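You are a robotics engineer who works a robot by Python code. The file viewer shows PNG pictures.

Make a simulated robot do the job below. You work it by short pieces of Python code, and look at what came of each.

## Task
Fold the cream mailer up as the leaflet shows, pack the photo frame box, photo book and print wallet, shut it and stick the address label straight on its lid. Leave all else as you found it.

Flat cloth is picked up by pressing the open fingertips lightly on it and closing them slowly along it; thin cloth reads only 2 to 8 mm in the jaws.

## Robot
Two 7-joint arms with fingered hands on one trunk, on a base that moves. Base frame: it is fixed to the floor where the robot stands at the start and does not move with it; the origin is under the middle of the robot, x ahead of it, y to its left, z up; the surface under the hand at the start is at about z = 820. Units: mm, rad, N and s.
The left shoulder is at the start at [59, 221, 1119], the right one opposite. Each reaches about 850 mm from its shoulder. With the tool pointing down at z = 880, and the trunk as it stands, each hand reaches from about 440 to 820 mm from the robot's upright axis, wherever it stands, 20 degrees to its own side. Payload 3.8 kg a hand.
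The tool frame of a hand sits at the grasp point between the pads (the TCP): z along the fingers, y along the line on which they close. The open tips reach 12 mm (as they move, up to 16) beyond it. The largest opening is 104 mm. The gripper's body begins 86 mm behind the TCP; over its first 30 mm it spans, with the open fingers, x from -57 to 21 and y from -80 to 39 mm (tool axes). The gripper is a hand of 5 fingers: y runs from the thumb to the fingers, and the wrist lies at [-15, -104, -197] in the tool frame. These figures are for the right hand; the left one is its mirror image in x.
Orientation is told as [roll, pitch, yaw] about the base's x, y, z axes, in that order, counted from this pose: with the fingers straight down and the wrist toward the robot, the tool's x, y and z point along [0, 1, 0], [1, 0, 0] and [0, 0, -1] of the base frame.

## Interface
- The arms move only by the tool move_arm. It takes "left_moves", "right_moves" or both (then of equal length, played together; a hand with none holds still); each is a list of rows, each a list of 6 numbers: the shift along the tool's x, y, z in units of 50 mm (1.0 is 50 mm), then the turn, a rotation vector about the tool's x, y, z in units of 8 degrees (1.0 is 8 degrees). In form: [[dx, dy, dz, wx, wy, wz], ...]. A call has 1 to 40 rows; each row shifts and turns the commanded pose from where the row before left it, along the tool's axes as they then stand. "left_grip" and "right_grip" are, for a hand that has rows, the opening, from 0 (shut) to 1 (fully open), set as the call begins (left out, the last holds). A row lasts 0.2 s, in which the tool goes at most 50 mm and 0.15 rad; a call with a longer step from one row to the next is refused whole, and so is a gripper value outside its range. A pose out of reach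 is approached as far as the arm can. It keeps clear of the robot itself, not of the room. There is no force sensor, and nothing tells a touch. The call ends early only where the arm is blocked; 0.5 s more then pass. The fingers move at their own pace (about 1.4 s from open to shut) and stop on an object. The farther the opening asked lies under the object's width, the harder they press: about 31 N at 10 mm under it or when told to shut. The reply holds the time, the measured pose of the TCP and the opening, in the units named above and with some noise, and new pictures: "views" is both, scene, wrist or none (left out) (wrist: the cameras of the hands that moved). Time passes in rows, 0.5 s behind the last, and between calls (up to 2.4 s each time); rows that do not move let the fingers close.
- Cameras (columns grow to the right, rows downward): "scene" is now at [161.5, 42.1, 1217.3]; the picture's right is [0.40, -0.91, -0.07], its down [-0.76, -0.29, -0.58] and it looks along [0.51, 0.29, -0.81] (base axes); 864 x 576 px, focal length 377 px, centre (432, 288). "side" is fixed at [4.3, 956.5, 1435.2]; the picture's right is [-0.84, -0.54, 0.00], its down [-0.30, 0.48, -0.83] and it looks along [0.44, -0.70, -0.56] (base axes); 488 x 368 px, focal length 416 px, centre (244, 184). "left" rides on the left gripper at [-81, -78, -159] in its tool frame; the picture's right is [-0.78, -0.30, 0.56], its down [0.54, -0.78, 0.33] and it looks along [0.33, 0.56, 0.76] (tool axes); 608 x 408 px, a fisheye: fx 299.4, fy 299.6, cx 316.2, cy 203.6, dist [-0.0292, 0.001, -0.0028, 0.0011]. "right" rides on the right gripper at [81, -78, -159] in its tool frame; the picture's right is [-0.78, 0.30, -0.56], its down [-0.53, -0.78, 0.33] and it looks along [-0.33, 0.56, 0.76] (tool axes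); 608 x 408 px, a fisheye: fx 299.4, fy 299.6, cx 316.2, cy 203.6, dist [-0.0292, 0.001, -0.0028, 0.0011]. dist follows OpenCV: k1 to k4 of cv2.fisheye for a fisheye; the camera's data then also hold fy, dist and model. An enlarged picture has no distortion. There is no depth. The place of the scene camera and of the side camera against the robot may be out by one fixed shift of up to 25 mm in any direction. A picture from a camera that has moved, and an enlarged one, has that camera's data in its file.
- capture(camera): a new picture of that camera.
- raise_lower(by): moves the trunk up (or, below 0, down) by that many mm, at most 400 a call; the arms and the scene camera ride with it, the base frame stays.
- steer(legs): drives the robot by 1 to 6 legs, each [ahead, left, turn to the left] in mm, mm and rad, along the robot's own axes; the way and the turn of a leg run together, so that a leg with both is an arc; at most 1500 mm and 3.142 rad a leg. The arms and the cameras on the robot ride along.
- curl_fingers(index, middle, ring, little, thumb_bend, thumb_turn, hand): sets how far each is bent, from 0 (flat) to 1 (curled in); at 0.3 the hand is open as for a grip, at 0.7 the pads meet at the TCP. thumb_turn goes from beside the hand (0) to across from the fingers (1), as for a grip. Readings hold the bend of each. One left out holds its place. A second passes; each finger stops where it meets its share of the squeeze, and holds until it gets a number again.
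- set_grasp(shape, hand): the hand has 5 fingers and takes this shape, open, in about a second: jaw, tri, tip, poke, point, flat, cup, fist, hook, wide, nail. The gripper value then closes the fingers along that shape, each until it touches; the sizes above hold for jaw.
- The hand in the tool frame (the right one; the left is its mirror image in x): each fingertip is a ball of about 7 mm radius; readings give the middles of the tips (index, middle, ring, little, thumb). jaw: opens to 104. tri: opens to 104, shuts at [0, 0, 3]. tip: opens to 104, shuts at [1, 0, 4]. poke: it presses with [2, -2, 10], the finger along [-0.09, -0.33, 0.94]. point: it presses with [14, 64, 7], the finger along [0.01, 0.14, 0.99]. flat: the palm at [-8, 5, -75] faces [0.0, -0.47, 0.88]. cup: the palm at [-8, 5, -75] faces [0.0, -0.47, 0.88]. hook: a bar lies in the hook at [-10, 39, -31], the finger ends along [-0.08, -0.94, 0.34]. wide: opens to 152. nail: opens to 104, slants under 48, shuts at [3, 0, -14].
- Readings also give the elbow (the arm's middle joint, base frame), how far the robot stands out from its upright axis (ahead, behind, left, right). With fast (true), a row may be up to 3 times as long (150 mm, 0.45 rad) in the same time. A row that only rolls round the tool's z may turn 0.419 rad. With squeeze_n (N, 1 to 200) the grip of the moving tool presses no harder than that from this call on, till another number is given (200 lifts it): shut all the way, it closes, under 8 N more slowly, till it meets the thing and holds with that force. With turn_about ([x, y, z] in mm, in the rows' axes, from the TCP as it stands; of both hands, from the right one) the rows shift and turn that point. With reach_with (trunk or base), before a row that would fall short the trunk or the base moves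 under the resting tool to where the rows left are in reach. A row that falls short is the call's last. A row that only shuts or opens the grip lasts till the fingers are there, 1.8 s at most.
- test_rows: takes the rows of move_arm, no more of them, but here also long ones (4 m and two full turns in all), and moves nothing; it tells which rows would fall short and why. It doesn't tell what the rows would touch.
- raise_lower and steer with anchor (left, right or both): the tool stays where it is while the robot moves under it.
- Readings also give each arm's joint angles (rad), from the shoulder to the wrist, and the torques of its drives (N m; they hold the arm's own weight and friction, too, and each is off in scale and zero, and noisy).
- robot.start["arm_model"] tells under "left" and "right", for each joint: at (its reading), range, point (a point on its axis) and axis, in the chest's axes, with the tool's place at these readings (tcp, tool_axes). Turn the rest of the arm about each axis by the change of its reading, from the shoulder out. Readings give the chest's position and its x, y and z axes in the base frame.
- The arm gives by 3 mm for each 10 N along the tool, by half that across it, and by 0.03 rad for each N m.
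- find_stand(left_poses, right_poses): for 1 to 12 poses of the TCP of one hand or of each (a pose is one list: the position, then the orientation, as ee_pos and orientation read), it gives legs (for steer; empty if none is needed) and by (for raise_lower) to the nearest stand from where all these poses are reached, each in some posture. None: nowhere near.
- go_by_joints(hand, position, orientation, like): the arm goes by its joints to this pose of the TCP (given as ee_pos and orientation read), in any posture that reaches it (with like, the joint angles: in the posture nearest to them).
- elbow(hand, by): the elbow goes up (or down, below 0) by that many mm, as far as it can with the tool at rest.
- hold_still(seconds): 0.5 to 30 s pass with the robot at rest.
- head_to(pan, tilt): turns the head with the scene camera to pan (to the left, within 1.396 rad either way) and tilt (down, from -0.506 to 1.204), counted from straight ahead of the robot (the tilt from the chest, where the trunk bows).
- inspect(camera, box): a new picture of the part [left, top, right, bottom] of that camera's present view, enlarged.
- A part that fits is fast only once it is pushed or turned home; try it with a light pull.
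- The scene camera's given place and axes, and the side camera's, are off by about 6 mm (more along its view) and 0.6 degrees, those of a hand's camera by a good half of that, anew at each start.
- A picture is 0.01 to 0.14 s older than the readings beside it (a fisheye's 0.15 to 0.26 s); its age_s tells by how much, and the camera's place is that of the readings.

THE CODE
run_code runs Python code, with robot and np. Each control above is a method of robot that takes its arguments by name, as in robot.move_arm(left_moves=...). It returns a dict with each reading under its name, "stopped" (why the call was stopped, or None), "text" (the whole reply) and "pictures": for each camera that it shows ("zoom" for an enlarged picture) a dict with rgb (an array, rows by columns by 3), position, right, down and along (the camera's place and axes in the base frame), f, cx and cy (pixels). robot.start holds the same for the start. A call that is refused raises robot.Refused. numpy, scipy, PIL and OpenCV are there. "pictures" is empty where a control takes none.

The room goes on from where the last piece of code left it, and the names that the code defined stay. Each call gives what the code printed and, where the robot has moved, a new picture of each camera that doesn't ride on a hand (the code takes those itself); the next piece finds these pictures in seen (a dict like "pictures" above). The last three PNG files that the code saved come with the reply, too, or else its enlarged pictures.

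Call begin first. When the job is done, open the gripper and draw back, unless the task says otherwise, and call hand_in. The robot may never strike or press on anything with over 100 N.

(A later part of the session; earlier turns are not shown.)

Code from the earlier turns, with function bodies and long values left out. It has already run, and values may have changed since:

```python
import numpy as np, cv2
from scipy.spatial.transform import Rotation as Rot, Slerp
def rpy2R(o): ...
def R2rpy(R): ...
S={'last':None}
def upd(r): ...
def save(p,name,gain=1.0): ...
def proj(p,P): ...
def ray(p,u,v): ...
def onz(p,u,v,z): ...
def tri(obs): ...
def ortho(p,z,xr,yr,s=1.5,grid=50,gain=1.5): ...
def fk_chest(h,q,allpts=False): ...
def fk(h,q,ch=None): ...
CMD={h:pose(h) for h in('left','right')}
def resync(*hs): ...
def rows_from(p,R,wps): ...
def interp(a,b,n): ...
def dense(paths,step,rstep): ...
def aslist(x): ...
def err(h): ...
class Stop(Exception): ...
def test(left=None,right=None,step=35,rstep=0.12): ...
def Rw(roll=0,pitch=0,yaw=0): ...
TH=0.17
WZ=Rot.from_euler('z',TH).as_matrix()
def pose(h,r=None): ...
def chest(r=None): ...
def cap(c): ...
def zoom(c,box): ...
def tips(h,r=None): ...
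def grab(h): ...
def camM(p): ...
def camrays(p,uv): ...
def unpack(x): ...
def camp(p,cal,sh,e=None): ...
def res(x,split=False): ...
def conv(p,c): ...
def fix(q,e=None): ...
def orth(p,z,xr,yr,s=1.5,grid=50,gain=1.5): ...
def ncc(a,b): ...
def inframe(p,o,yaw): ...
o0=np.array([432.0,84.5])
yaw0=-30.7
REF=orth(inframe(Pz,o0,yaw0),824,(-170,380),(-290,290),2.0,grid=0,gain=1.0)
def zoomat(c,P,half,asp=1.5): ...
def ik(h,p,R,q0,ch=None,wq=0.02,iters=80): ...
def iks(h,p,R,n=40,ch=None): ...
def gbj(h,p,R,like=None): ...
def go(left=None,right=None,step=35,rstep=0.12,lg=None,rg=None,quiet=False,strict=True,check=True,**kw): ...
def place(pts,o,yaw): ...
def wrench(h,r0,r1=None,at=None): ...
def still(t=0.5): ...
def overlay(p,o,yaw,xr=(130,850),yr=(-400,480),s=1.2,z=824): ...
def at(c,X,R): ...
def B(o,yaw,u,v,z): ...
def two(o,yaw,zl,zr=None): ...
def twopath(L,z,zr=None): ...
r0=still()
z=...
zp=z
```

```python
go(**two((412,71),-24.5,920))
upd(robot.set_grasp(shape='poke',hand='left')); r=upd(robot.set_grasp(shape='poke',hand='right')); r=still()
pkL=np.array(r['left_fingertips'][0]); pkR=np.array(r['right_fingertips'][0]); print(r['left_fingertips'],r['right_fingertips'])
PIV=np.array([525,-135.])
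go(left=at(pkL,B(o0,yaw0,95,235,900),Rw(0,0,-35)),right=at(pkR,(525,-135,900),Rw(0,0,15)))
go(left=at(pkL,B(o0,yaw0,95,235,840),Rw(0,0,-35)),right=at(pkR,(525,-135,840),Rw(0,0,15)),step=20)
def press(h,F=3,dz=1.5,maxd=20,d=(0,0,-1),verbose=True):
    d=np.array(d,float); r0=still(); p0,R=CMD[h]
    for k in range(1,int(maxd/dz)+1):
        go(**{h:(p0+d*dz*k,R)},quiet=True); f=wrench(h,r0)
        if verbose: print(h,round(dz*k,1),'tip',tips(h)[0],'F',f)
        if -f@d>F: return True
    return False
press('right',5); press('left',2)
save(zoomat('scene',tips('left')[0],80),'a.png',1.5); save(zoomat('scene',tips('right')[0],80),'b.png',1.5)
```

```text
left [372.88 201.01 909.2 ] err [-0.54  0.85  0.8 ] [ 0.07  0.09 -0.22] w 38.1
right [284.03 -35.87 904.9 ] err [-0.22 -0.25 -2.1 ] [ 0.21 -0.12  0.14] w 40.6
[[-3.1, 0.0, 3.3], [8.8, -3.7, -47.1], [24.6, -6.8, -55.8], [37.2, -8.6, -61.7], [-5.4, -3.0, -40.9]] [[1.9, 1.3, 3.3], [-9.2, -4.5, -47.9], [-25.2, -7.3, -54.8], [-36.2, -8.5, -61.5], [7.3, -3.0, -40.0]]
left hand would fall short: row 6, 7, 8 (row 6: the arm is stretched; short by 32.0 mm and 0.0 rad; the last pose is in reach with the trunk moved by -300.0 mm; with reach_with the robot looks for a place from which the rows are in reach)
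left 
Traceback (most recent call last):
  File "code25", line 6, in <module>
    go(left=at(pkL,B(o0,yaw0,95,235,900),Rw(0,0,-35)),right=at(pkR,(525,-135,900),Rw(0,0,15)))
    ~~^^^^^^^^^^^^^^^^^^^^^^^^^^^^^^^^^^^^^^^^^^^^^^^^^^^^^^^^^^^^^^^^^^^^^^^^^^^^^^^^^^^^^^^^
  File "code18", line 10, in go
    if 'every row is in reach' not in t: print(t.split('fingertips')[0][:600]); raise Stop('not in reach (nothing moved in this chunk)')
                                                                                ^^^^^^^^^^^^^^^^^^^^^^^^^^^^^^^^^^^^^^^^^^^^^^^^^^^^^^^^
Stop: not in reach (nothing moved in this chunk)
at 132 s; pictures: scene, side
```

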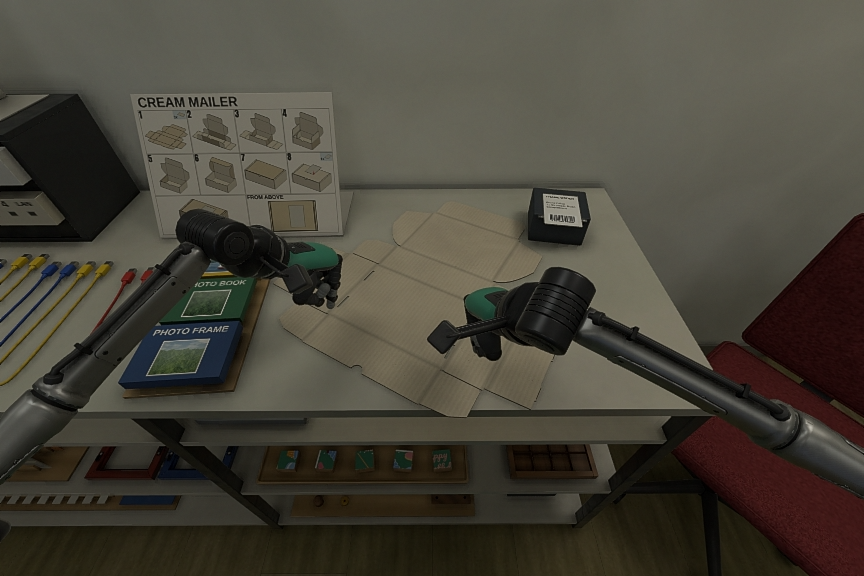

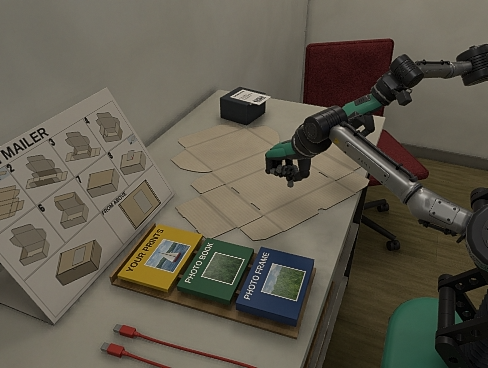

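```python
def steer(legs,**kw):
    r=upd(robot.steer(legs=legs,**kw)); resync(); print('base',WZ[:2,:2].T@np.array(r['robot x, y, heading'][:2]),np.degrees(r['robot x, y, heading'][2]-TH),r['stopped']); return r
def press(h,F=3,dz=1.5,maxd=20,d=(0,0,-1),verbose=True,k0=0):
    d=np.array(d,float); r0=still(); p0,R=CMD[h]
    for k in range(1,int(maxd/dz)+1):
        go(**{h:(p0+d*dz*k,R)},quiet=True); f=wrench(h,r0)
        if verbose: print(h,round(dz*k,1),'tip',tips(h)[k0],'F',f)
        if -f@d>F: return True
    return False
steer([[90,0,0]])
go(left=at(pkL,B(o0,yaw0,92,235,900),Rw(0,0,-20)),right=at(pkR,(525,-135,900),Rw(0,0,15)))
go(left=at(pkL,B(o0,yaw0,92,235,838),Rw(0,0,-20)),right=at(pkR,(525,-135,838),Rw(0,0,15)),step=20)
press('right',5); press('left',2)
save(zoomat('scene',tips('left')[0],80),'a.png',1.5); save(zoomat('scene',tips('right')[0],80),'b.png',1.5)
```

```text
base [-76.68  29.09] 0.11459155902616315 None
left [631.16 243.33 902.8 ] err [-0.98  0.82 -0.5 ] [ 0.23 -0.02  0.  ] w 0.1
right [ 524.8  -138.08  901.3 ] err [ 0.57 -0.91 -2.  ] [0.16 0.28 0.18] w 0.0
left hand would fall short: row 4 (row 4: the arm is stretched; short by 15.0 mm and 0.0 rad; the last pose is in reach with the trunk moved by -100.0 mm; with reach_with the robot looks for a place from which the rows are in reach)
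left 
Traceback (most recent call last):
  File "code26", line 13, in <module>
    go(left=at(pkL,B(o0,yaw0,92,235,838),Rw(0,0,-20)),right=at(pkR,(525,-135,838),Rw(0,0,15)),step=20)
    ~~^^^^^^^^^^^^^^^^^^^^^^^^^^^^^^^^^^^^^^^^^^^^^^^^^^^^^^^^^^^^^^^^^^^^^^^^^^^^^^^^^^^^^^^^^^^^^^^^
  File "code18", line 10, in go
    if 'every row is in reach' not in t: print(t.split('fingertips')[0][:600]); raise Stop('not in reach (nothing moved in this chunk)')
                                                                                ^^^^^^^^^^^^^^^^^^^^^^^^^^^^^^^^^^^^^^^^^^^^^^^^^^^^^^^^
Stop: not in reach (nothing moved in this chunk)
at 136 s; pictures: scene, side
```

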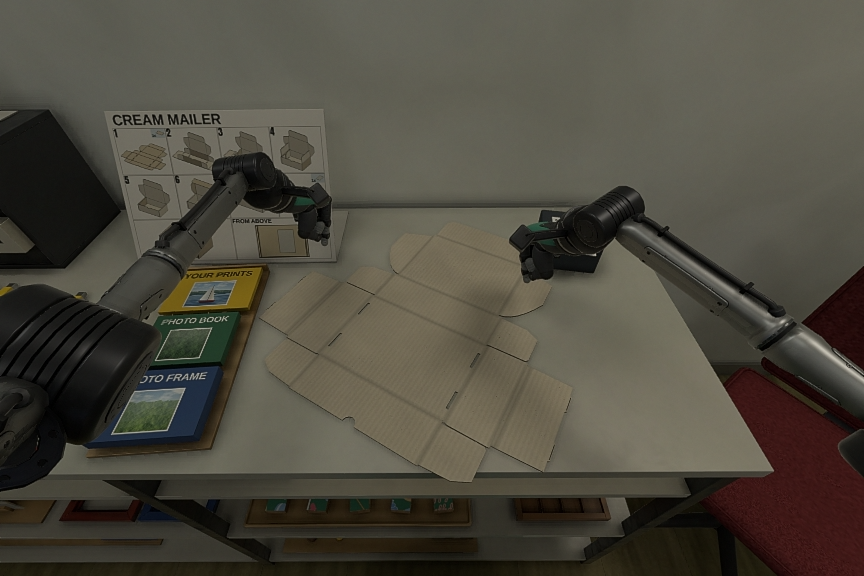

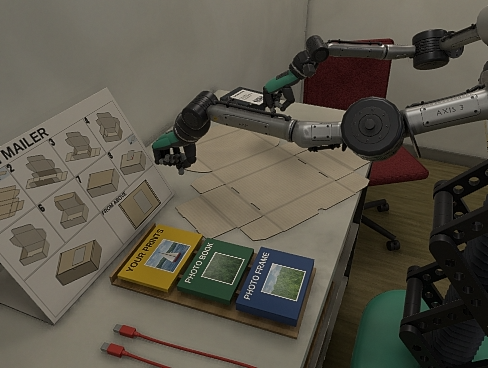

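```python
go(left=at(pkL,(590,218,920),Rw(0,0,0)))
r=upd(robot.raise_lower(by=-80,anchor='both')); print(r['stopped'],chest()[0],err('left'),err('right')); resync()
go(left=at(pkL,B(o0,yaw0,89,211,880),Rw(0,0,0)),right=at(pkR,(525,-135,880),Rw(0,0,15)))
go(left=at(pkL,B(o0,yaw0,89,211,838),Rw(0,0,0)),right=at(pkR,(525,-135,838),Rw(0,0,15)),step=20)
press('right',5); press('left',2)
save(zoomat('scene',tips('left')[0],80),'a.png',1.5); save(zoomat('scene',tips('right')[0],80),'b.png',1.5)
```

```text
left [590.58 220.87 923.9 ] err [ 0.58 -0.23  0.6 ] [-0.17 -0.11  0.17] w 0.1
None [ -69.73   28.2  1165.7 ] (array([ 1.83, -0.04,  1.4 ]), array([-0.17, -0.06,  0.06])) (array([ 1.75, -1.72, -0.5 ]), array([0.19, 0.17, 0.18]))
left [614.55 223.96 883.  ] err [-1.7   0.37 -0.3 ] [ 0.29 -0.11  0.  ] w 0.1
right [ 524.5  -137.52  881.1 ] err [ 0.26 -0.35 -2.2 ] [-0.39  0.13 -0.33] w 0.0
left [614.28 223.6  841.4 ] err [-1.97  0.01  0.1 ] [ 0.29 -0.11  0.  ] w 0.1
right [ 524.98 -135.88  840.8 ] err [ 0.74  1.3  -0.5 ] [-0.39  0.13 -0.33] w 0.0
right 1.5 tip [ 522.1  -133.59  836.09] F [ 0.55 -0.13 -0.69]
right 3.0 tip [ 522.9  -134.23  834.89] F [-1.17 -0.73  1.05]
right 4.5 tip [ 524.34 -134.17  831.79] F [-0.24 -0.38  0.41]
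right 6.0 tip [ 522.65 -133.98  831.19] F [-0.44  0.1   0.74]
right 7.5 tip [ 522.65 -133.98  830.99] F [ 1.6  -0.02  2.08]
right 9.0 tip [ 523.18 -133.87  830.69] F [ 0.09 -0.44  4.24]
right 10.5 tip [ 524.84 -132.24  831.3 ] F [1.11 0.25 7.13]
left 1.5 tip [614.92 222.54 836.6 ] F [ 0.41 -0.26 -0.25]
left 3.0 tip [615.17 221.59 835.39] F [-0.09  0.12  0.1 ]
left 4.5 tip [615.89 222.28 833.09] F [-0.5   0.4   0.62]
left 6.0 tip [614.11 221.98 832.69] F [-0.24  0.27  0.24]
left 7.5 tip [614.6  223.62 830.99] F [-0.42  0.31  0.38]
left 9.0 tip [614.88 222.86 829.39] F [ 0.53  0.34 -0.8 ]
left 10.5 tip [615.55 222.14 827.69] F [0.11 0.25 0.4 ]
left 12.0 tip [615.75 223.06 827.39] F [ 0.06 -0.01  3.26]
at 152 s; pictures: scene, side, a.png, b.png
```

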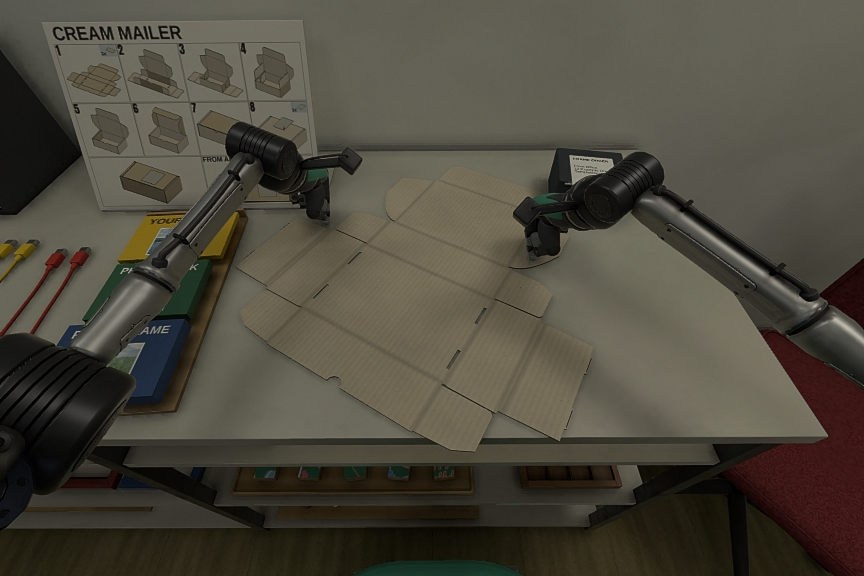

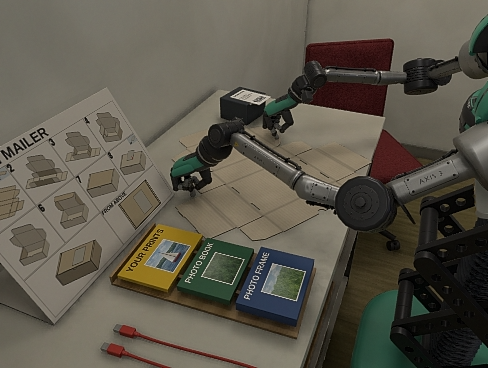

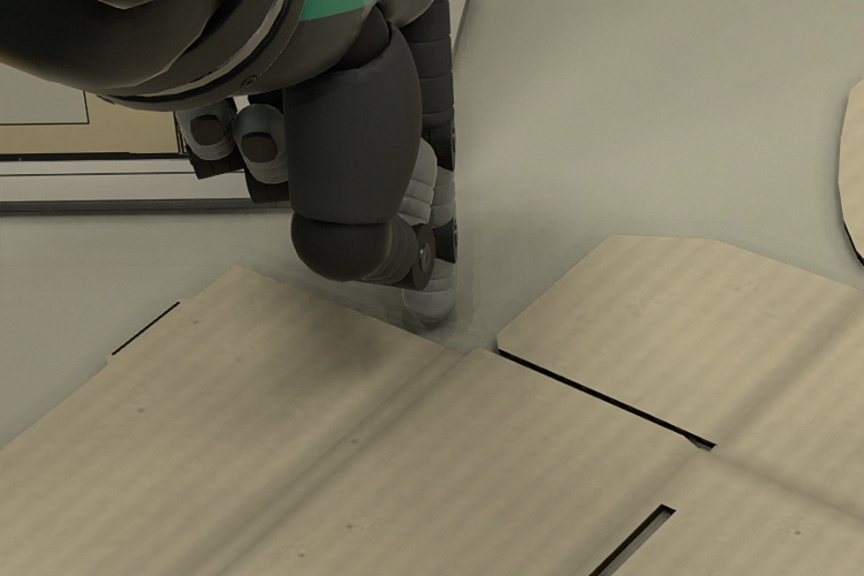

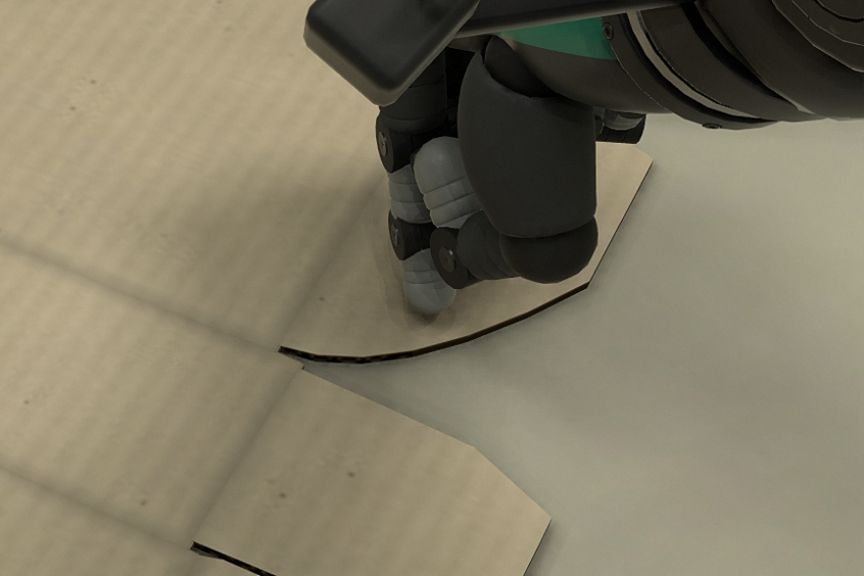

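```python
def rotabout(p,c,deg):
    p=np.array(p,float); p[:2]=place(p[:2]-c,c,deg); return p
pL0,RL0=CMD['left']; pL0=pL0+[0,0,0.7]
go(right=(CMD['right'][0]+[0,0,0.8],None),quiet=True)
go(left=[(rotabout(pL0,PIV,a),RL0) for a in np.arange(0,13.1,1)],step=8)
save(overlay(cap('scene'),rotabout(o0,PIV,12),yaw0+12),'a.png')
```

```text
left [531.25 235.82 831.2 ] err [-1.99  0.89  1.2 ] [ 0.17 -0.23  0.  ] w 0.1
at 156 s; pictures: scene, side, a.png
```

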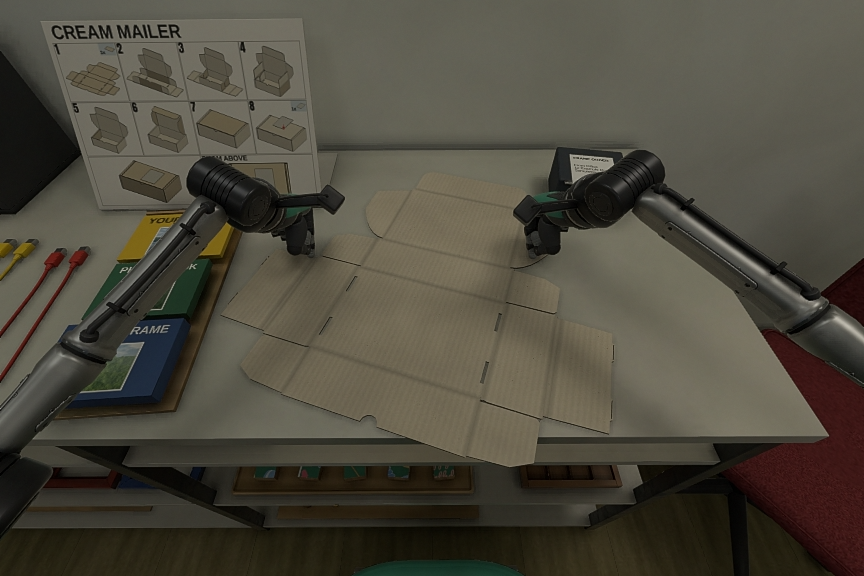

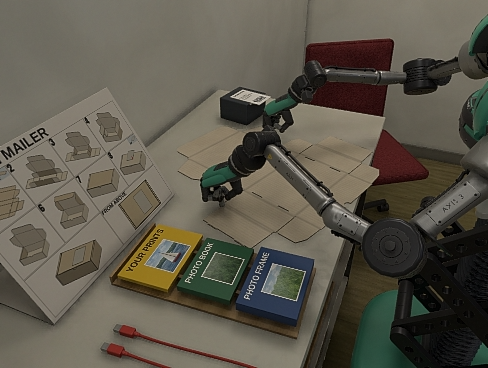

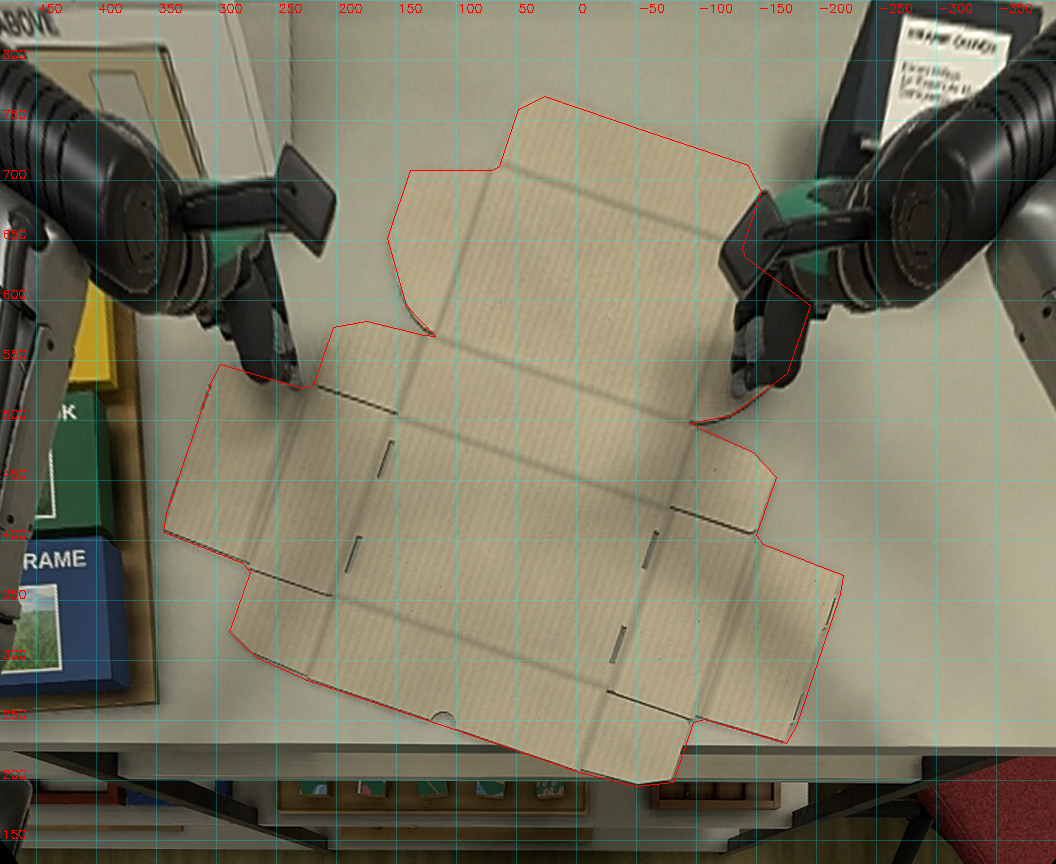

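```python
go(left=[(rotabout(pL0,PIV,a),RL0) for a in list(np.arange(14,31.1,1))+[31.7]],step=8)
go(left=(CMD['left'][0]+[8,0,80],None),right=(CMD['right'][0]+[0,0,80],None))
go(left=((330,330,1000),Rw(0,0,-10)),right=((330,-280,1000),Rw(0,0,10)))
def fitblank(p,o,yaw,ur=(-75,75),vr=(-125,125),z=824,show=False):
    # REF covers u 380..-170, v 290..-290 at 2 px/mm
    ref=REF[int((380-ur[1])*2):int((380-ur[0])*2),int((290-vr[1])*2):int((290-vr[0])*2)]
    def hp(a):
        a=cv2.cvtColor(a,cv2.COLOR_RGB2GRAY).astype(np.float32); return cv2.GaussianBlur(a,(0,0),1.2)-cv2.GaussianBlur(a,(0,0),8)
    t=hp(ref); best=None; m=15
    for it,(rg,st) in enumerate([(4,1),(0.8,0.2)]):
        y0=yaw if best is None else best[2]
        for y in np.arange(y0-rg,y0+rg+1e-6,st):
            im=hp(orth(inframe(p,o,y),z,(ur[0]-m,ur[1]+m),(vr[0]-m,vr[1]+m),2.0,0,1))
            c=cv2.matchTemplate(im,t,cv2.TM_CCOEFF_NORMED); _,mx,_,loc=cv2.minMaxLoc(c)
            if best is None or mx>best[0]: best=(mx,place((m-loc[1]/2,m-loc[0]/2),o,y),y)
    return best
P=zoom('scene',[200,170,680,500]); b=fitblank(P,(333,6),0,ur=(-160,160),vr=(-200,200)); print(b); O,YAW=b[1],b[2]
save(overlay(P,O,YAW),'a.png')
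```

```text
left [411.4  220.27 831.7 ] err [-2.81  2.23  1.7 ] [ 0.29 -0.23  0.12] w 0.1
left [419.43 219.2  907.8 ] err [-2.78  1.16 -2.2 ] [0.29 0.   0.  ] w 0.1
right [ 521.69 -136.73  909.9 ] err [-2.55  0.44 -1.7 ] [-0.38  0.08 -0.22] w 0.0
left [328.72 329.13 999.3 ] err [-1.28 -0.87 -0.7 ] [ 0.23 -0.04  0.03] w 0.1
right [ 328.05 -277.09  999.2 ] err [-1.95  2.91 -0.8 ] [-0.07  0.05 -0.32] w 0.0
(0.817846417427063, array([337. ,  11.5]), np.float64(0.0))
at 164 s; pictures: scene, side, a.png
```

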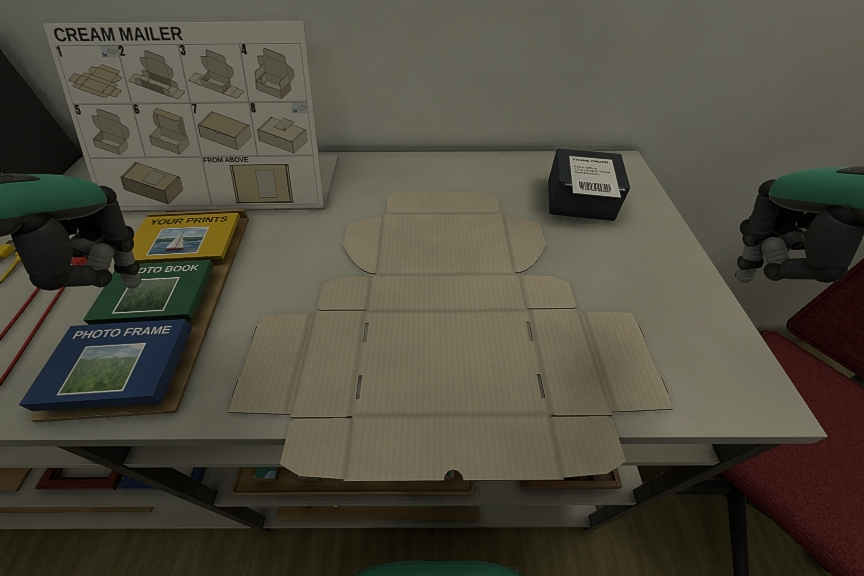

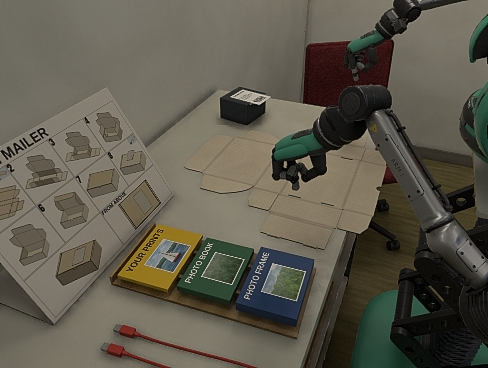

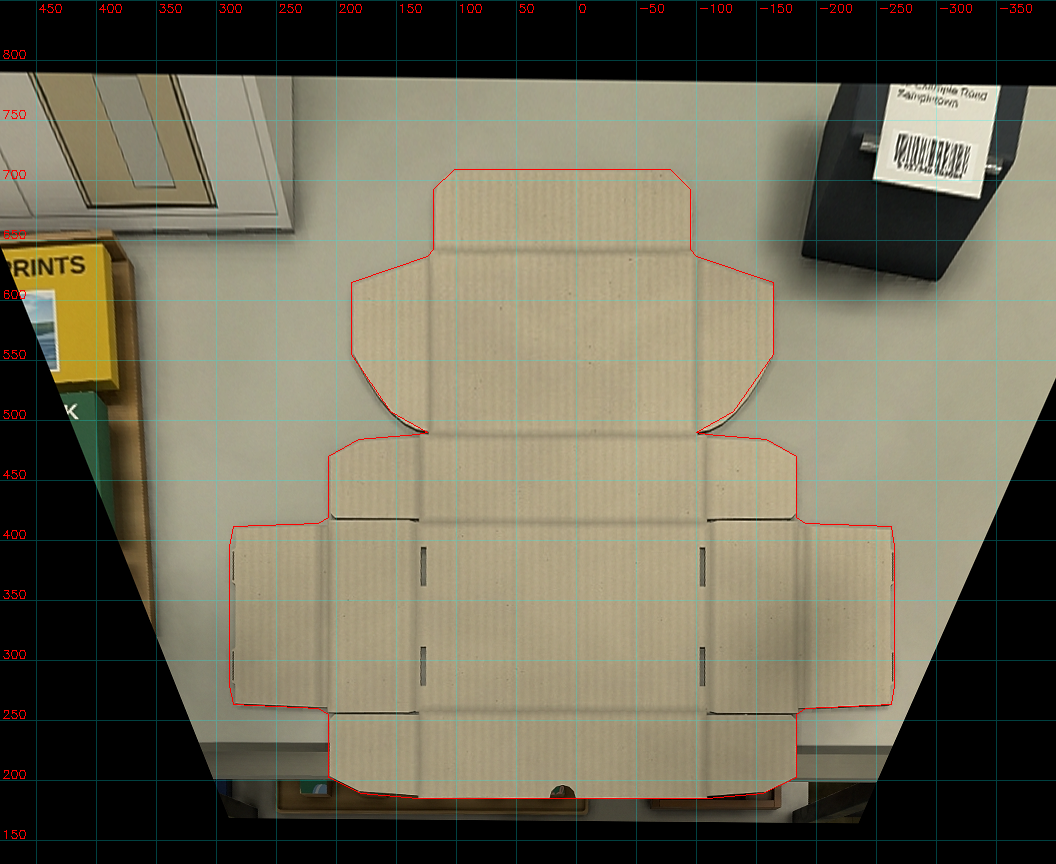

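```python
steer([[-150,0,0]])
go(left=((180,380,1050),Rw(0,0,-10)))
upd(robot.head_to(pan=-0.1,tilt=0.45))
cs=cap('scene')['position']; print(cs)
Ph=np.array([260,0,1100.])
def look_R(xdir,yhint):
    x=xdir/np.linalg.norm(xdir); y=yhint-x*(x@yhint); y/=np.linalg.norm(y); return np.stack([x,y,np.cross(x,y)],1)
Rh=look_R(cs-Ph+[0,0,-40],np.array([0,1,0.]))
go(right=[((230,-200,1050),Rw(0,0,45)),(Ph,Rh)])
def toolview(p,h,x0=5,s=2.6,gain=2.0):
    P,R=pose(h); ys=np.arange(130,-100,-1/s); zs=np.arange(-150,30,1/s)
    Z,Y=np.meshgrid(zs,ys,indexing='ij'); X=np.stack([np.full_like(Y,x0),Y,Z],-1)@R.T+P
    uv=proj(p,X).astype(np.float32)-0.5; im=np.clip(cv2.remap(p['rgb'],uv[...,0],uv[...,1],cv2.INTER_CUBIC).astype(float)*gain,0,255).astype(np.uint8)
    ov=im.copy()
    for y in range(-100,131,20): u=int((130-y)*s); cv2.line(ov,(u,0),(u,999),(0,255,255)); cv2.putText(ov,str(y),(u+1,10),0,0.35,(255,0,0)); cv2.putText(im,str(y),(u+1,10),0,0.35,(255,0,0))
    for z in range(-140,31,20): v=int((z+150)*s); cv2.line(ov,(0,v),(999,v),(0,255,255)); cv2.putText(ov,str(z),(1,v-1),0,0.35,(255,0,0)); cv2.putText(im,str(z),(1,v-1),0,0.35,(255,0,0))
    im=cv2.addWeighted(im,0.7,ov,0.3,0)
    for t in S['last'][h+'_fingertips']: cv2.circle(im,(int((130-t[1])*s),int((t[2]+150)*s)),3,(255,0,0),-1)
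    return im
ims=[]
for shp,g in[('poke',None),('point',None),('jaw',1),('jaw',0),('nail',0.45),('hook',1)]:
    upd(robot.set_grasp(shape=shp,hand='right'))
    if g is not None: go(right=[CMD['right']]*8,rg=g,quiet=True)
    r=still(1.0); print(shp,g,r['right_bend'],r['right_fingertips'])
    ims.append(toolview(zoomat('scene',pose('right')[0]+pose('right')[1]@[0,15,-60],105,1.3),'right'))
save(np.hstack(ims[:2]),'a.png');save(np.hstack(ims[2:4]),'b.png');save(np.hstack(ims[4:]),'c.png')
```

```text
base [-223.96   25.25] -0.11459155902616475 None
left [ 180.51  378.32 1049.8 ] err [ 0.51 -1.68 -0.2 ] [ 0.11 -0.02  0.15] w 0.1
[ -46.92   23.27 1306.62]
right [ 261.86   -0.1  1099.9 ] err [ 1.86 -0.1  -0.1 ] [-0.21 -0.36  0.28] w 0.0
poke None [0.71, 0.93, 0.95, 0.96, 1.0, 1.0] [[3.7, -1.2, 2.1], [-9.2, -4.5, -47.9], [-25.2, -7.3, -54.8], [-36.2, -8.5, -61.5], [6.0, -3.5, -41.1]]
point None [0.29, 1.0, 1.0, 1.0, 0.98, 0.87] [[14.2, 63.1, 0.2], [-10.0, -6.4, -57.0], [-24.5, -9.5, -62.0], [-37.4, -10.5, -66.3], [18.0, 29.5, -25.6]]
jaw 1 [0.31, 0.3, 0.3, 0.31, 0.34, 0.97] [[6.8, 57.7, 3.2], [-11.0, 59.5, 3.5], [-27.1, 59.7, 0.4], [-42.9, 57.1, -18.9], [0.5, -59.8, 1.7]]
jaw 0 [0.72, 0.71, 0.71, 0.71, 0.78, 1.0] [[7.2, -0.2, 3.8], [-9.9, 2.6, 4.1], [-27.6, 2.3, -0.7], [-42.4, 5.6, -12.4], [-0.6, 6.3, -2.1]]
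nail 0.45 [0.6, 0.93, 0.95, 0.96, 0.39, 1.0] [[1.0, 30.8, -13.8], [-9.1, -4.4, -46.5], [-24.5, -7.0, -55.6], [-35.6, -7.9, -61.8], [0.8, -31.0, -14.3]]
hook 1 [0.59, 0.53, 0.58, 0.68, 0.77, 0.14] [[8.1, 33.2, -16.6], [-11.2, 37.6, -10.9], [-28.8, 31.2, -15.2], [-45.9, 21.0, -30.2], [48.3, 47.3, -42.0]]
at 197 s; pictures: scene, side, a.png, b.png, c.png
```

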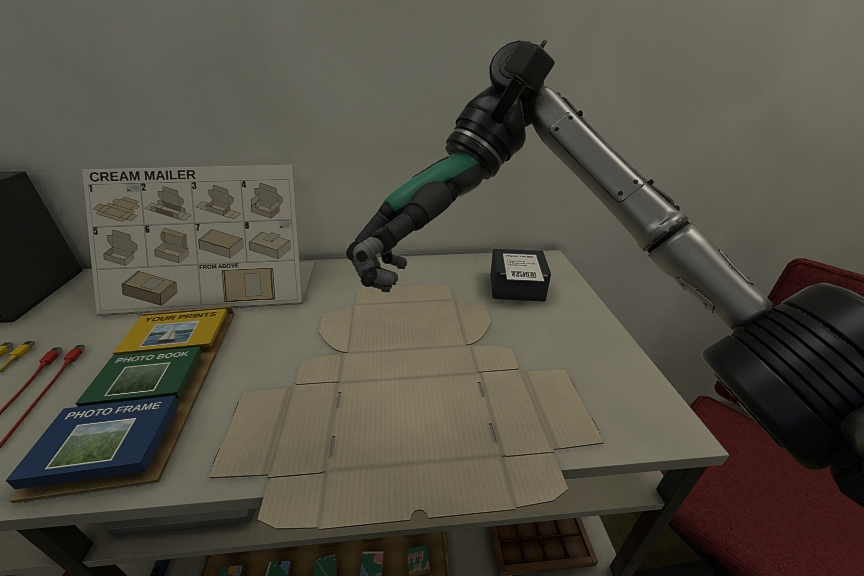

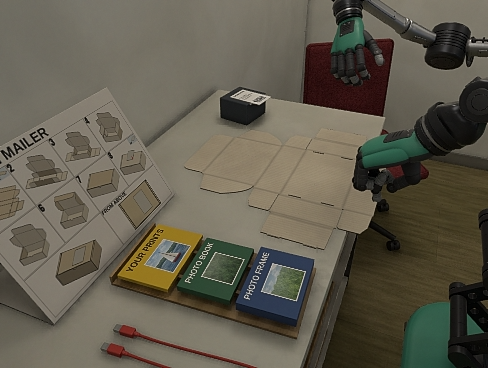

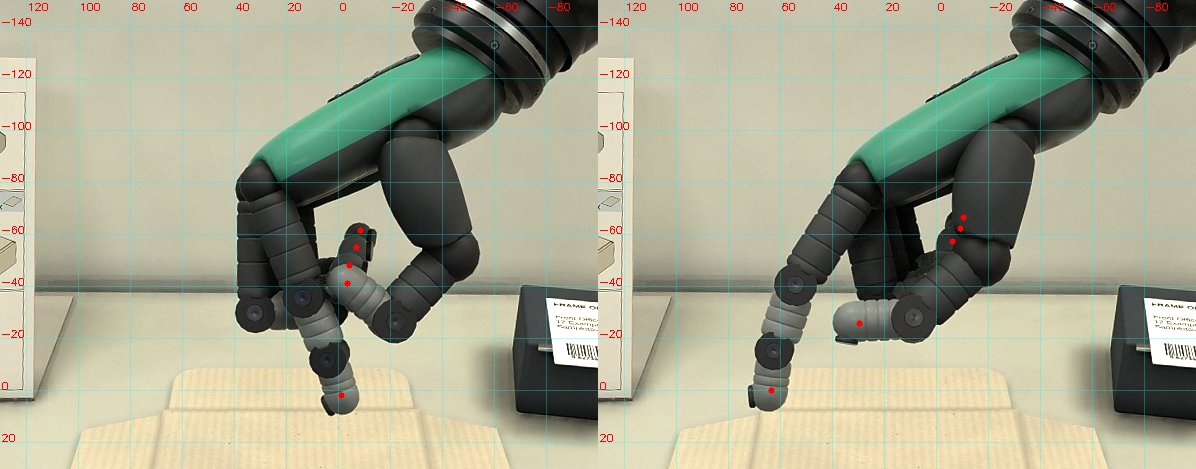

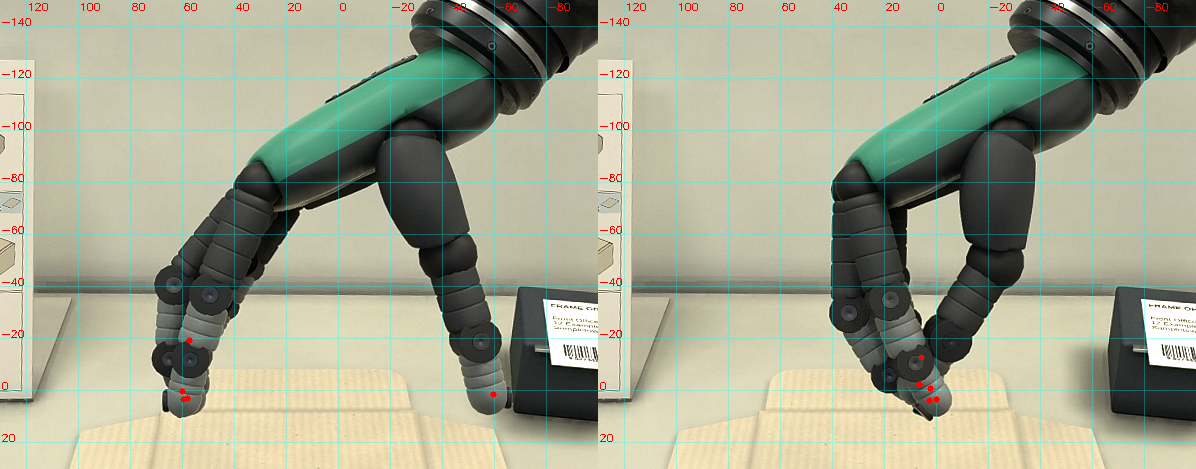

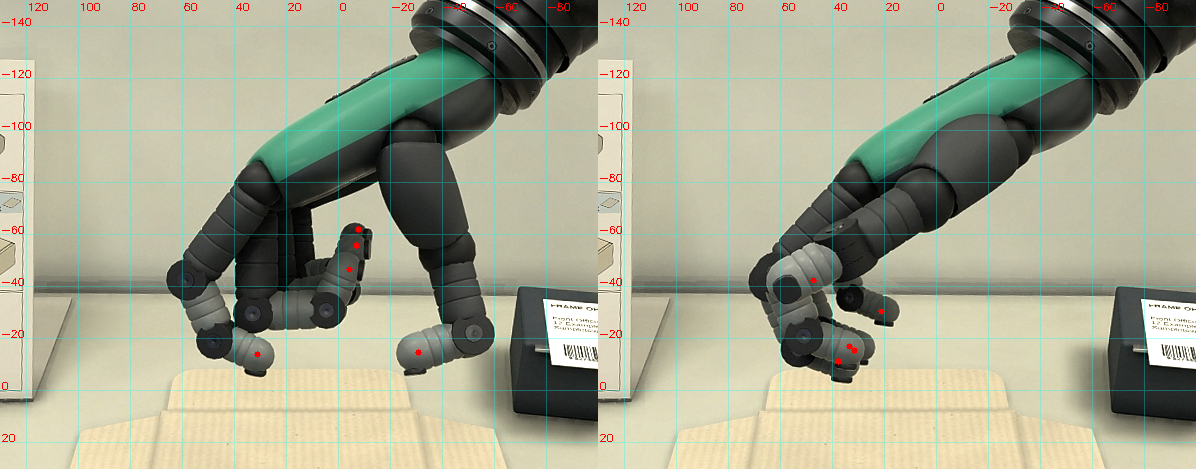

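```python
ZM=822.5
def mir(P): return [(u,-v) for u,v in P]
earF=[(-82,121),(-82,192),(-85,195),(-135,195),(-148,167),(-151,121)]
earB=[(82,121),(82,192),(85,195),(133,195),(146,170),(149,121)]
wing=[(153,112),(157,126),(170,143),(218,176),(278,176),(299,112)]
outer=[(-80,121),(-80,196),(80,196),(80,121)]; spine=[(-77,196),(-77,203),(77,203),(77,196)]
inner=[(-77,203),(-74,274),(-57,274),(-55,277),(-29,277),(-27,274),(27,274),(29,277),(55,277),(57,274),(74,274),(77,203)]
# name:(parent, hinge point, hinge axis (fold up positive), polygon)
PAN={'base':(None,None,None,[(-79,-121),(-79,121),(79,121),(79,-121)]),
 'F':('base',(-79,0),(0,1),[(-79,-121),(-152,-121),(-152,-11),(-142,0),(-152,11),(-152,121),(-79,121)]),
 'B':('base',(79,0),(0,-1),[(79,-121),(151,-121),(151,121),(79,121)]),
 'lid':('B',(151,0),(0,-1),[(151,-112),(305,-112),(305,112),(151,112)]),
 'tuck':('lid',(305,0),(0,-1),[(305,-107),(355,-107),(367,-102),(372,-90),(372,90),(367,102),(355,107),(305,107)])}
for s,sg in(('L',1),('R',-1)):
    f=(lambda P:P) if sg>0 else mir
    PAN['eF'+s]=('F',(0,121*sg),(sg,0),f(earF)); PAN['eB'+s]=('B',(0,121*sg),(sg,0),f(earB)); PAN['w'+s]=('lid',(0,112*sg),(sg,0),f(wing))
    PAN['o'+s]=('base',(0,121*sg),(sg,0),f(outer)); PAN['s'+s]=('o'+s,(0,196*sg),(sg,0),f(spine)); PAN['i'+s]=('s'+s,(0,203*sg),(sg,0),f(inner))
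ANG={k:0. for k in PAN}
def frames(ang=None,o=None,yaw=None):
    a=dict(ANG); a.update(ang or {}); o=O if o is None else o; yaw=YAW if yaw is None else yaw
    T={'base':(Rot.from_euler('z',yaw,degrees=True).as_matrix(),np.array([o[0],o[1],ZM]))}
    for k,(par,hp,ax,poly) in PAN.items():
        if par is None: continue
        R,t=T[par]; Rl=Rot.from_rotvec(np.array([*ax,0.])*np.radians(a[k])).as_matrix(); h=np.array([*hp,0.])
        T[k]=(R@Rl,t+R@(h-Rl@h))
    return T
def pp(k,u,v,w=0,ang=None,**kw):
    R,t=frames(ang,**kw)[k]; return R@np.array([u,v,w],float)+t
def polys(ang=None,**kw):
    T=frames(ang,**kw); return {k:np.array([[u,v,0.] for u,v in PAN[k][3]])@T[k][0].T+T[k][1] for k in PAN}
def draw(p,ang=None,gain=1.5,only=None,**kw):
    im=np.clip(p['rgb'].astype(float)*gain,0,255).astype(np.uint8).copy()
    for k,P in polys(ang,**kw).items():
        if only and k not in only: continue
        cv2.polylines(im,[((proj(p,P)-0.5)*8).astype(np.int32)],True,(255,0,0),1,cv2.LINE_AA,3)
    return im
def solveang(p,k,pt,uv,hinge=None,rng=(-20,200)):
    hinge=hinge or k; As=np.arange(rng[0],rng[1],0.25); e=[np.linalg.norm(proj(p,pp(k,*pt,ang={hinge:a}))-uv) for a in As]; i=int(np.argmin(e)); return As[i],round(e[i],1)
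# rough hand model: spheres in the tool frame (right hand)
def seg(a,b,r,n=None):
    a,b=np.array(a,float),np.array(b,float); n=n or max(2,int(np.linalg.norm(b-a)/(r*0.8))+1); return [(*(a+(b-a)*t),r) for t in np.linspace(0,1,n)]
def handsph(h,ft=None):
    ft=np.array(S['last'][h+'_fingertips'] if ft is None else ft,float).copy(); sg=1 if h=='right' else -1; ft[:,0]*=sg
    sp=[]; mcp=[(10,31,-80),(-11,33,-78),(-29,27,-80),(-46,18,-82)]; Ln=[(47,26,16),(49,28,17),(46,26,16),(38,21,15)]
    for t,m,L in zip(ft[:4],mcp,Ln):
        m=np.array(m,float); d=np.hypot(*(t-m)[1:]); bs=np.linspace(0,1.9,60)
        P=[np.cumsum([[0,0]]+[[l*np.cos(a),l*np.sin(a)] for l,a in zip(L,(0,b,1.75*b))],0) for b in bs]
        Pb=P[int(np.argmin([abs(np.linalg.norm(x[-1])-d) for x in P]))]
        rot=np.arctan2(t[2]-m[2],t[1]-m[1])-np.arctan2(Pb[-1][1],Pb[-1][0]); c,s=np.cos(rot),np.sin(rot)
        J=[np.array([m[0]+(t[0]-m[0])*f,m[1]+c*x[0]-s*x[1],m[2]+s*x[0]+c*x[1]]) for x,f in zip(Pb,(0,.5,.8,1))]; J[-1]=t
        sp+=seg(J[0],J[1],9)+seg(J[1],J[2],8)+seg(J[2],J[3],7.5)
    tb=np.array([8,-28,-92.]); t=ft[4]; d=np.linalg.norm(t-tb); e=(t-tb)/d; out=np.array([0.3,-1,0.3]); out-=e*(out@e); out/=np.linalg.norm(out)
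    bow=np.sqrt(max(0,100**2-d*d))*0.42; j1=tb+e*d*0.45+out*bow*0.85; j2=tb+e*d*(0.8)+out*bow*0.8
    sp+=seg(tb,j1,14)+seg(j1,j2,10)+seg(j2,t,8.5)
    for x in(6,-15,-38): sp+=seg((x,22,-86),(x*0.6-6,-40,-116),16)
    sp+=seg((-15,-55,-132),(-15,-104,-197),36)+seg((81,-86,-170),(81,-86,-170),30,1)+seg((10,-80,-165),(70,-86,-172),10)
    sp=np.array(sp); sp[:,0]*=sg; return sp
def wsph(h,ps,ft=None):
    sp=handsph(h,ft); return sp[:,:3]@ps[1].T+ps[0],sp[:,3]
def handgap(pl,pr,fl=None,fr=None):
    a,ra=wsph('left',pl,fl); b,rb=wsph('right',pr,fr); return (np.linalg.norm(a[:,None]-b[None],axis=2)-ra[:,None]-rb[None]).min()
def panelgap(h,ps,ang=None,ft=None,thr=12,**kw):
    c,rad=wsph(h,ps,ft); T=frames(ang,**kw); out={}
    for k in PAN:
        R,t=T[k]; l=(c-t)@R; poly=np.array(PAN[k][3],np.float32)
        d2=np.array([max(0,-cv2.pointPolygonTest(poly,(float(x[0]),float(x[1])),True)) for x in l]); g=np.hypot(d2,l[:,2])-rad-1.5
        i=g.argmin()
        if g[i]<thr: out[k]=(round(float(g[i]),1),np.round(handsph(h,ft)[i,:3]).astype(int).tolist())
    m=(c[:,0]>229-rad)&(c[:,1]>-430-rad); zt=(c[m,2]-rad[m]).min()-820.7 if m.any() else 99
    if zt<thr: out['table']=round(float(zt),1)
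    return out
upd(robot.set_grasp(shape='nail',hand='right')); go(right=[CMD['right']]*8,rg=0.45,quiet=True)
r=upd(robot.curl_fingers(index=0.0,middle=0.0,ring=0.0,little=0.0,hand='right')); r=still(1.5); print(r['right_bend'],r['right_fingertips'])
thR=np.array(r['right_fingertips'][4])
save(toolview(zoomat('scene',pose('right')[0]+pose('right')[1]@[0,15,-60],105,1.3),'right'),'a.png')
RF=Rw(0,-20,10); print(RF)
pin=at(pkL,B(O,YAW,-5,85,831),Rw(0,0,-75))
for a in(-10,0,30,60,90,110,130):
    ps=at(thR,pp('F',-143,-45,-10,{'F':a}),RF); print(a,ps[0],round(handgap(pin,ps)),panelgap('right',ps,{'F':a}),panelgap('left',pin,{'F':a}))
```

```text
[0.04, 0.22, 0.28, 0.4, 0.39, 1.0] [[10.8, 91.7, -20.6], [-10.2, 73.3, -6.6], [-29.9, 63.5, -12.4], [-47.1, 50.7, -25.7], [1.2, -30.9, -14.9]]
[[-0.17  0.93  0.34]
 [ 0.98  0.16  0.06]
 [ 0.    0.34 -0.94]]
-10 [230.53 -28.75 798.11] 72 {'base': (-2.1, [-10, 73, -7]), 'F': (-4.0, [4, -37, -20]), 'table': 1.2} {'base': (-0.1, [-3, 0, 3]), 'table': 3.2}
0 [227.82 -28.75 809.07] 70 {'base': (8.8, [-10, 73, -7]), 'F': (-2.6, [4, -37, -20])} {'base': (-0.1, [-3, 0, 3]), 'table': 3.2}
30 [231.4  -28.75 842.41] 60 {'F': (0.0, [1, -31, -15])} {'base': (-0.1, [-3, 0, 3]), 'table': 3.2}
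60 [251.16 -28.75 869.49] 53 {'F': (-0.0, [1, -31, -15])} {'base': (-0.1, [-3, 0, 3]), 'table': 3.2}
90 [281.82 -28.75 883.07] 59 {'F': (0.0, [1, -31, -15])} {'base': (-0.1, [-3, 0, 3]), 'table': 3.2}
110 [304.31 -28.75 882.63] 64 {'F': (-0.0, [1, -31, -15])} {'base': (-0.1, [-3, 0, 3]), 'F': (11.4, [-15, -42, -56]), 'eFL': (11.7, [-15, -42, -56]), 'table': 3.2}
130 [325.3  -28.75 874.52] 70 {'F': (-0.0, [1, -31, -15])} {'base': (-0.1, [-3, 0, 3]), 'F': (-3.7, [-14, -37, -48]), 'eFL': (-2.2, [-14, -37, -48]), 'table': 3.2}
at 204 s; pictures: scene, side, a.png
```

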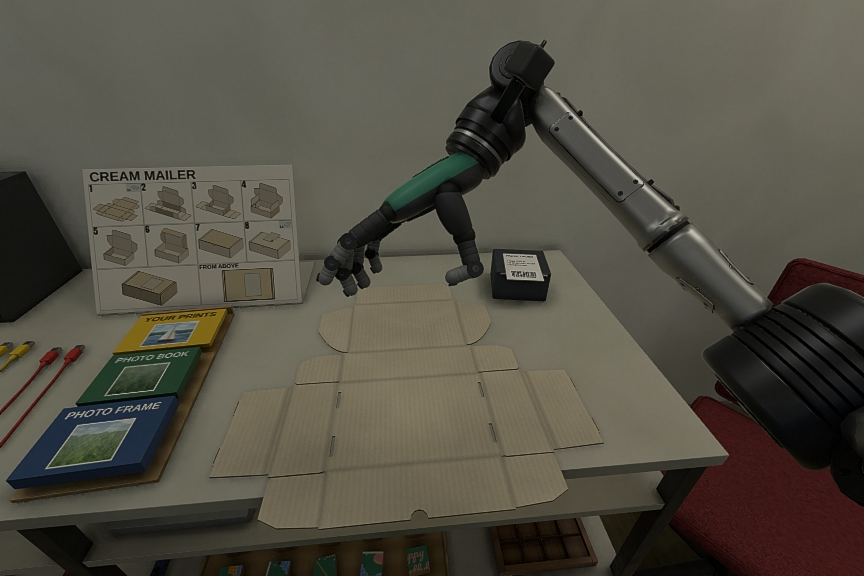

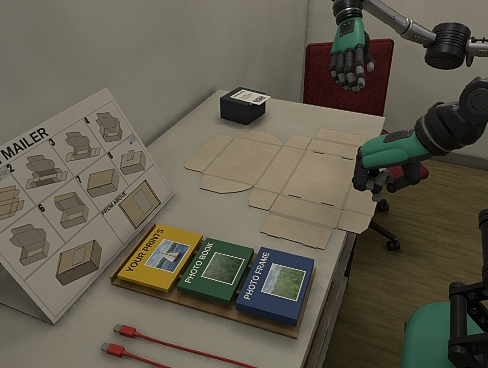

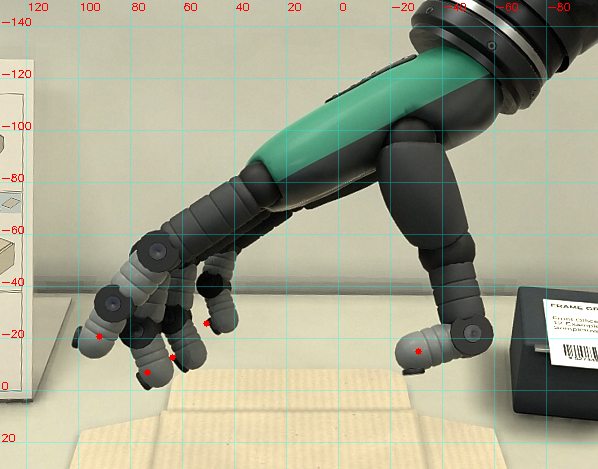

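```python
FN=['index','middle','ring','little','thumb_bend','thumb_turn']
def curl(h,n=3,**kw):
    for i in range(n):
        r=upd(robot.curl_fingers(hand=h,**kw)); b=dict(zip(FN,r[h+'_bend']))
        if max(abs(b[k]-v) for k,v in kw.items())<0.06: break
    print(h,r[h+'_bend'],r[h+'_fingertips']); return np.array(r[h+'_fingertips'])
def shape(h,s,g=None):
    upd(robot.set_grasp(shape=s,hand=h))
    if g is not None: go(**{h:[CMD[h]]*6,h[0]+'g':g},quiet=True)
    r=still(1.0); print(h,s,r[h+'_bend'],r[h+'_fingertips']); return np.array(r[h+'_fingertips'])
ft=curl('right',index=0,middle=0,ring=0,little=0); thR=ft[4]
upd(robot.head_to(pan=0,tilt=0.8))
RF=Rw(0,-20,10)
go(right=[((230,-150,1030),Rw(0,0,45)),at(thR,(160,-40,930),RF)])
pinp=B(O,YAW,5,80,838)
go(left=[at(pkL,pinp+[0,30,90],Rw(0,0,-70)),at(pkL,pinp,Rw(0,0,-70))])
press('left',7,verbose=False); print(tips('left')[0])
ps=at(thR,pp('F',-143,-45,-15),RF); print(panelgap('right',ps))
go(right=[at(thR,(160,-34,860),RF),at(thR,(160,-34,807),RF),ps],step=20)
save(zoomat('side',tips('right')[4]+[30,0,20],90),'a.png',1.3); save(draw(zoomat('scene',tips('right')[4]+[60,0,20],140)),'b.png')
```

```text
right [0.0, 0.0, 0.0, 0.0, 0.39, 1.0] [[12.4, 96.4, -25.2], [-11.3, 105.7, -19.7], [-32.0, 97.4, -24.1], [-52.9, 75.7, -36.5], [1.2, -30.9, -14.9]]
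right [195.28 -33.32 925.6 ] err [ 1.46  1.94 -0.97] [ 0.04  0.07 -0.3 ] w 113.2
left [347.11  91.09 840.4 ] err [ 2.2  -1.47 -0.9 ] [-0.02  0.05  0.16] w 0.1
[343.46  90.65 829.8 ]
{'F': (2.3, [7, -44, -25])}
right [229.36 -29.83 805.1 ] err [ 1.54 -1.08  1.03] [0.01 0.24 0.1 ] w 113.2
at 220 s; pictures: scene, side, a.png, b.png
```

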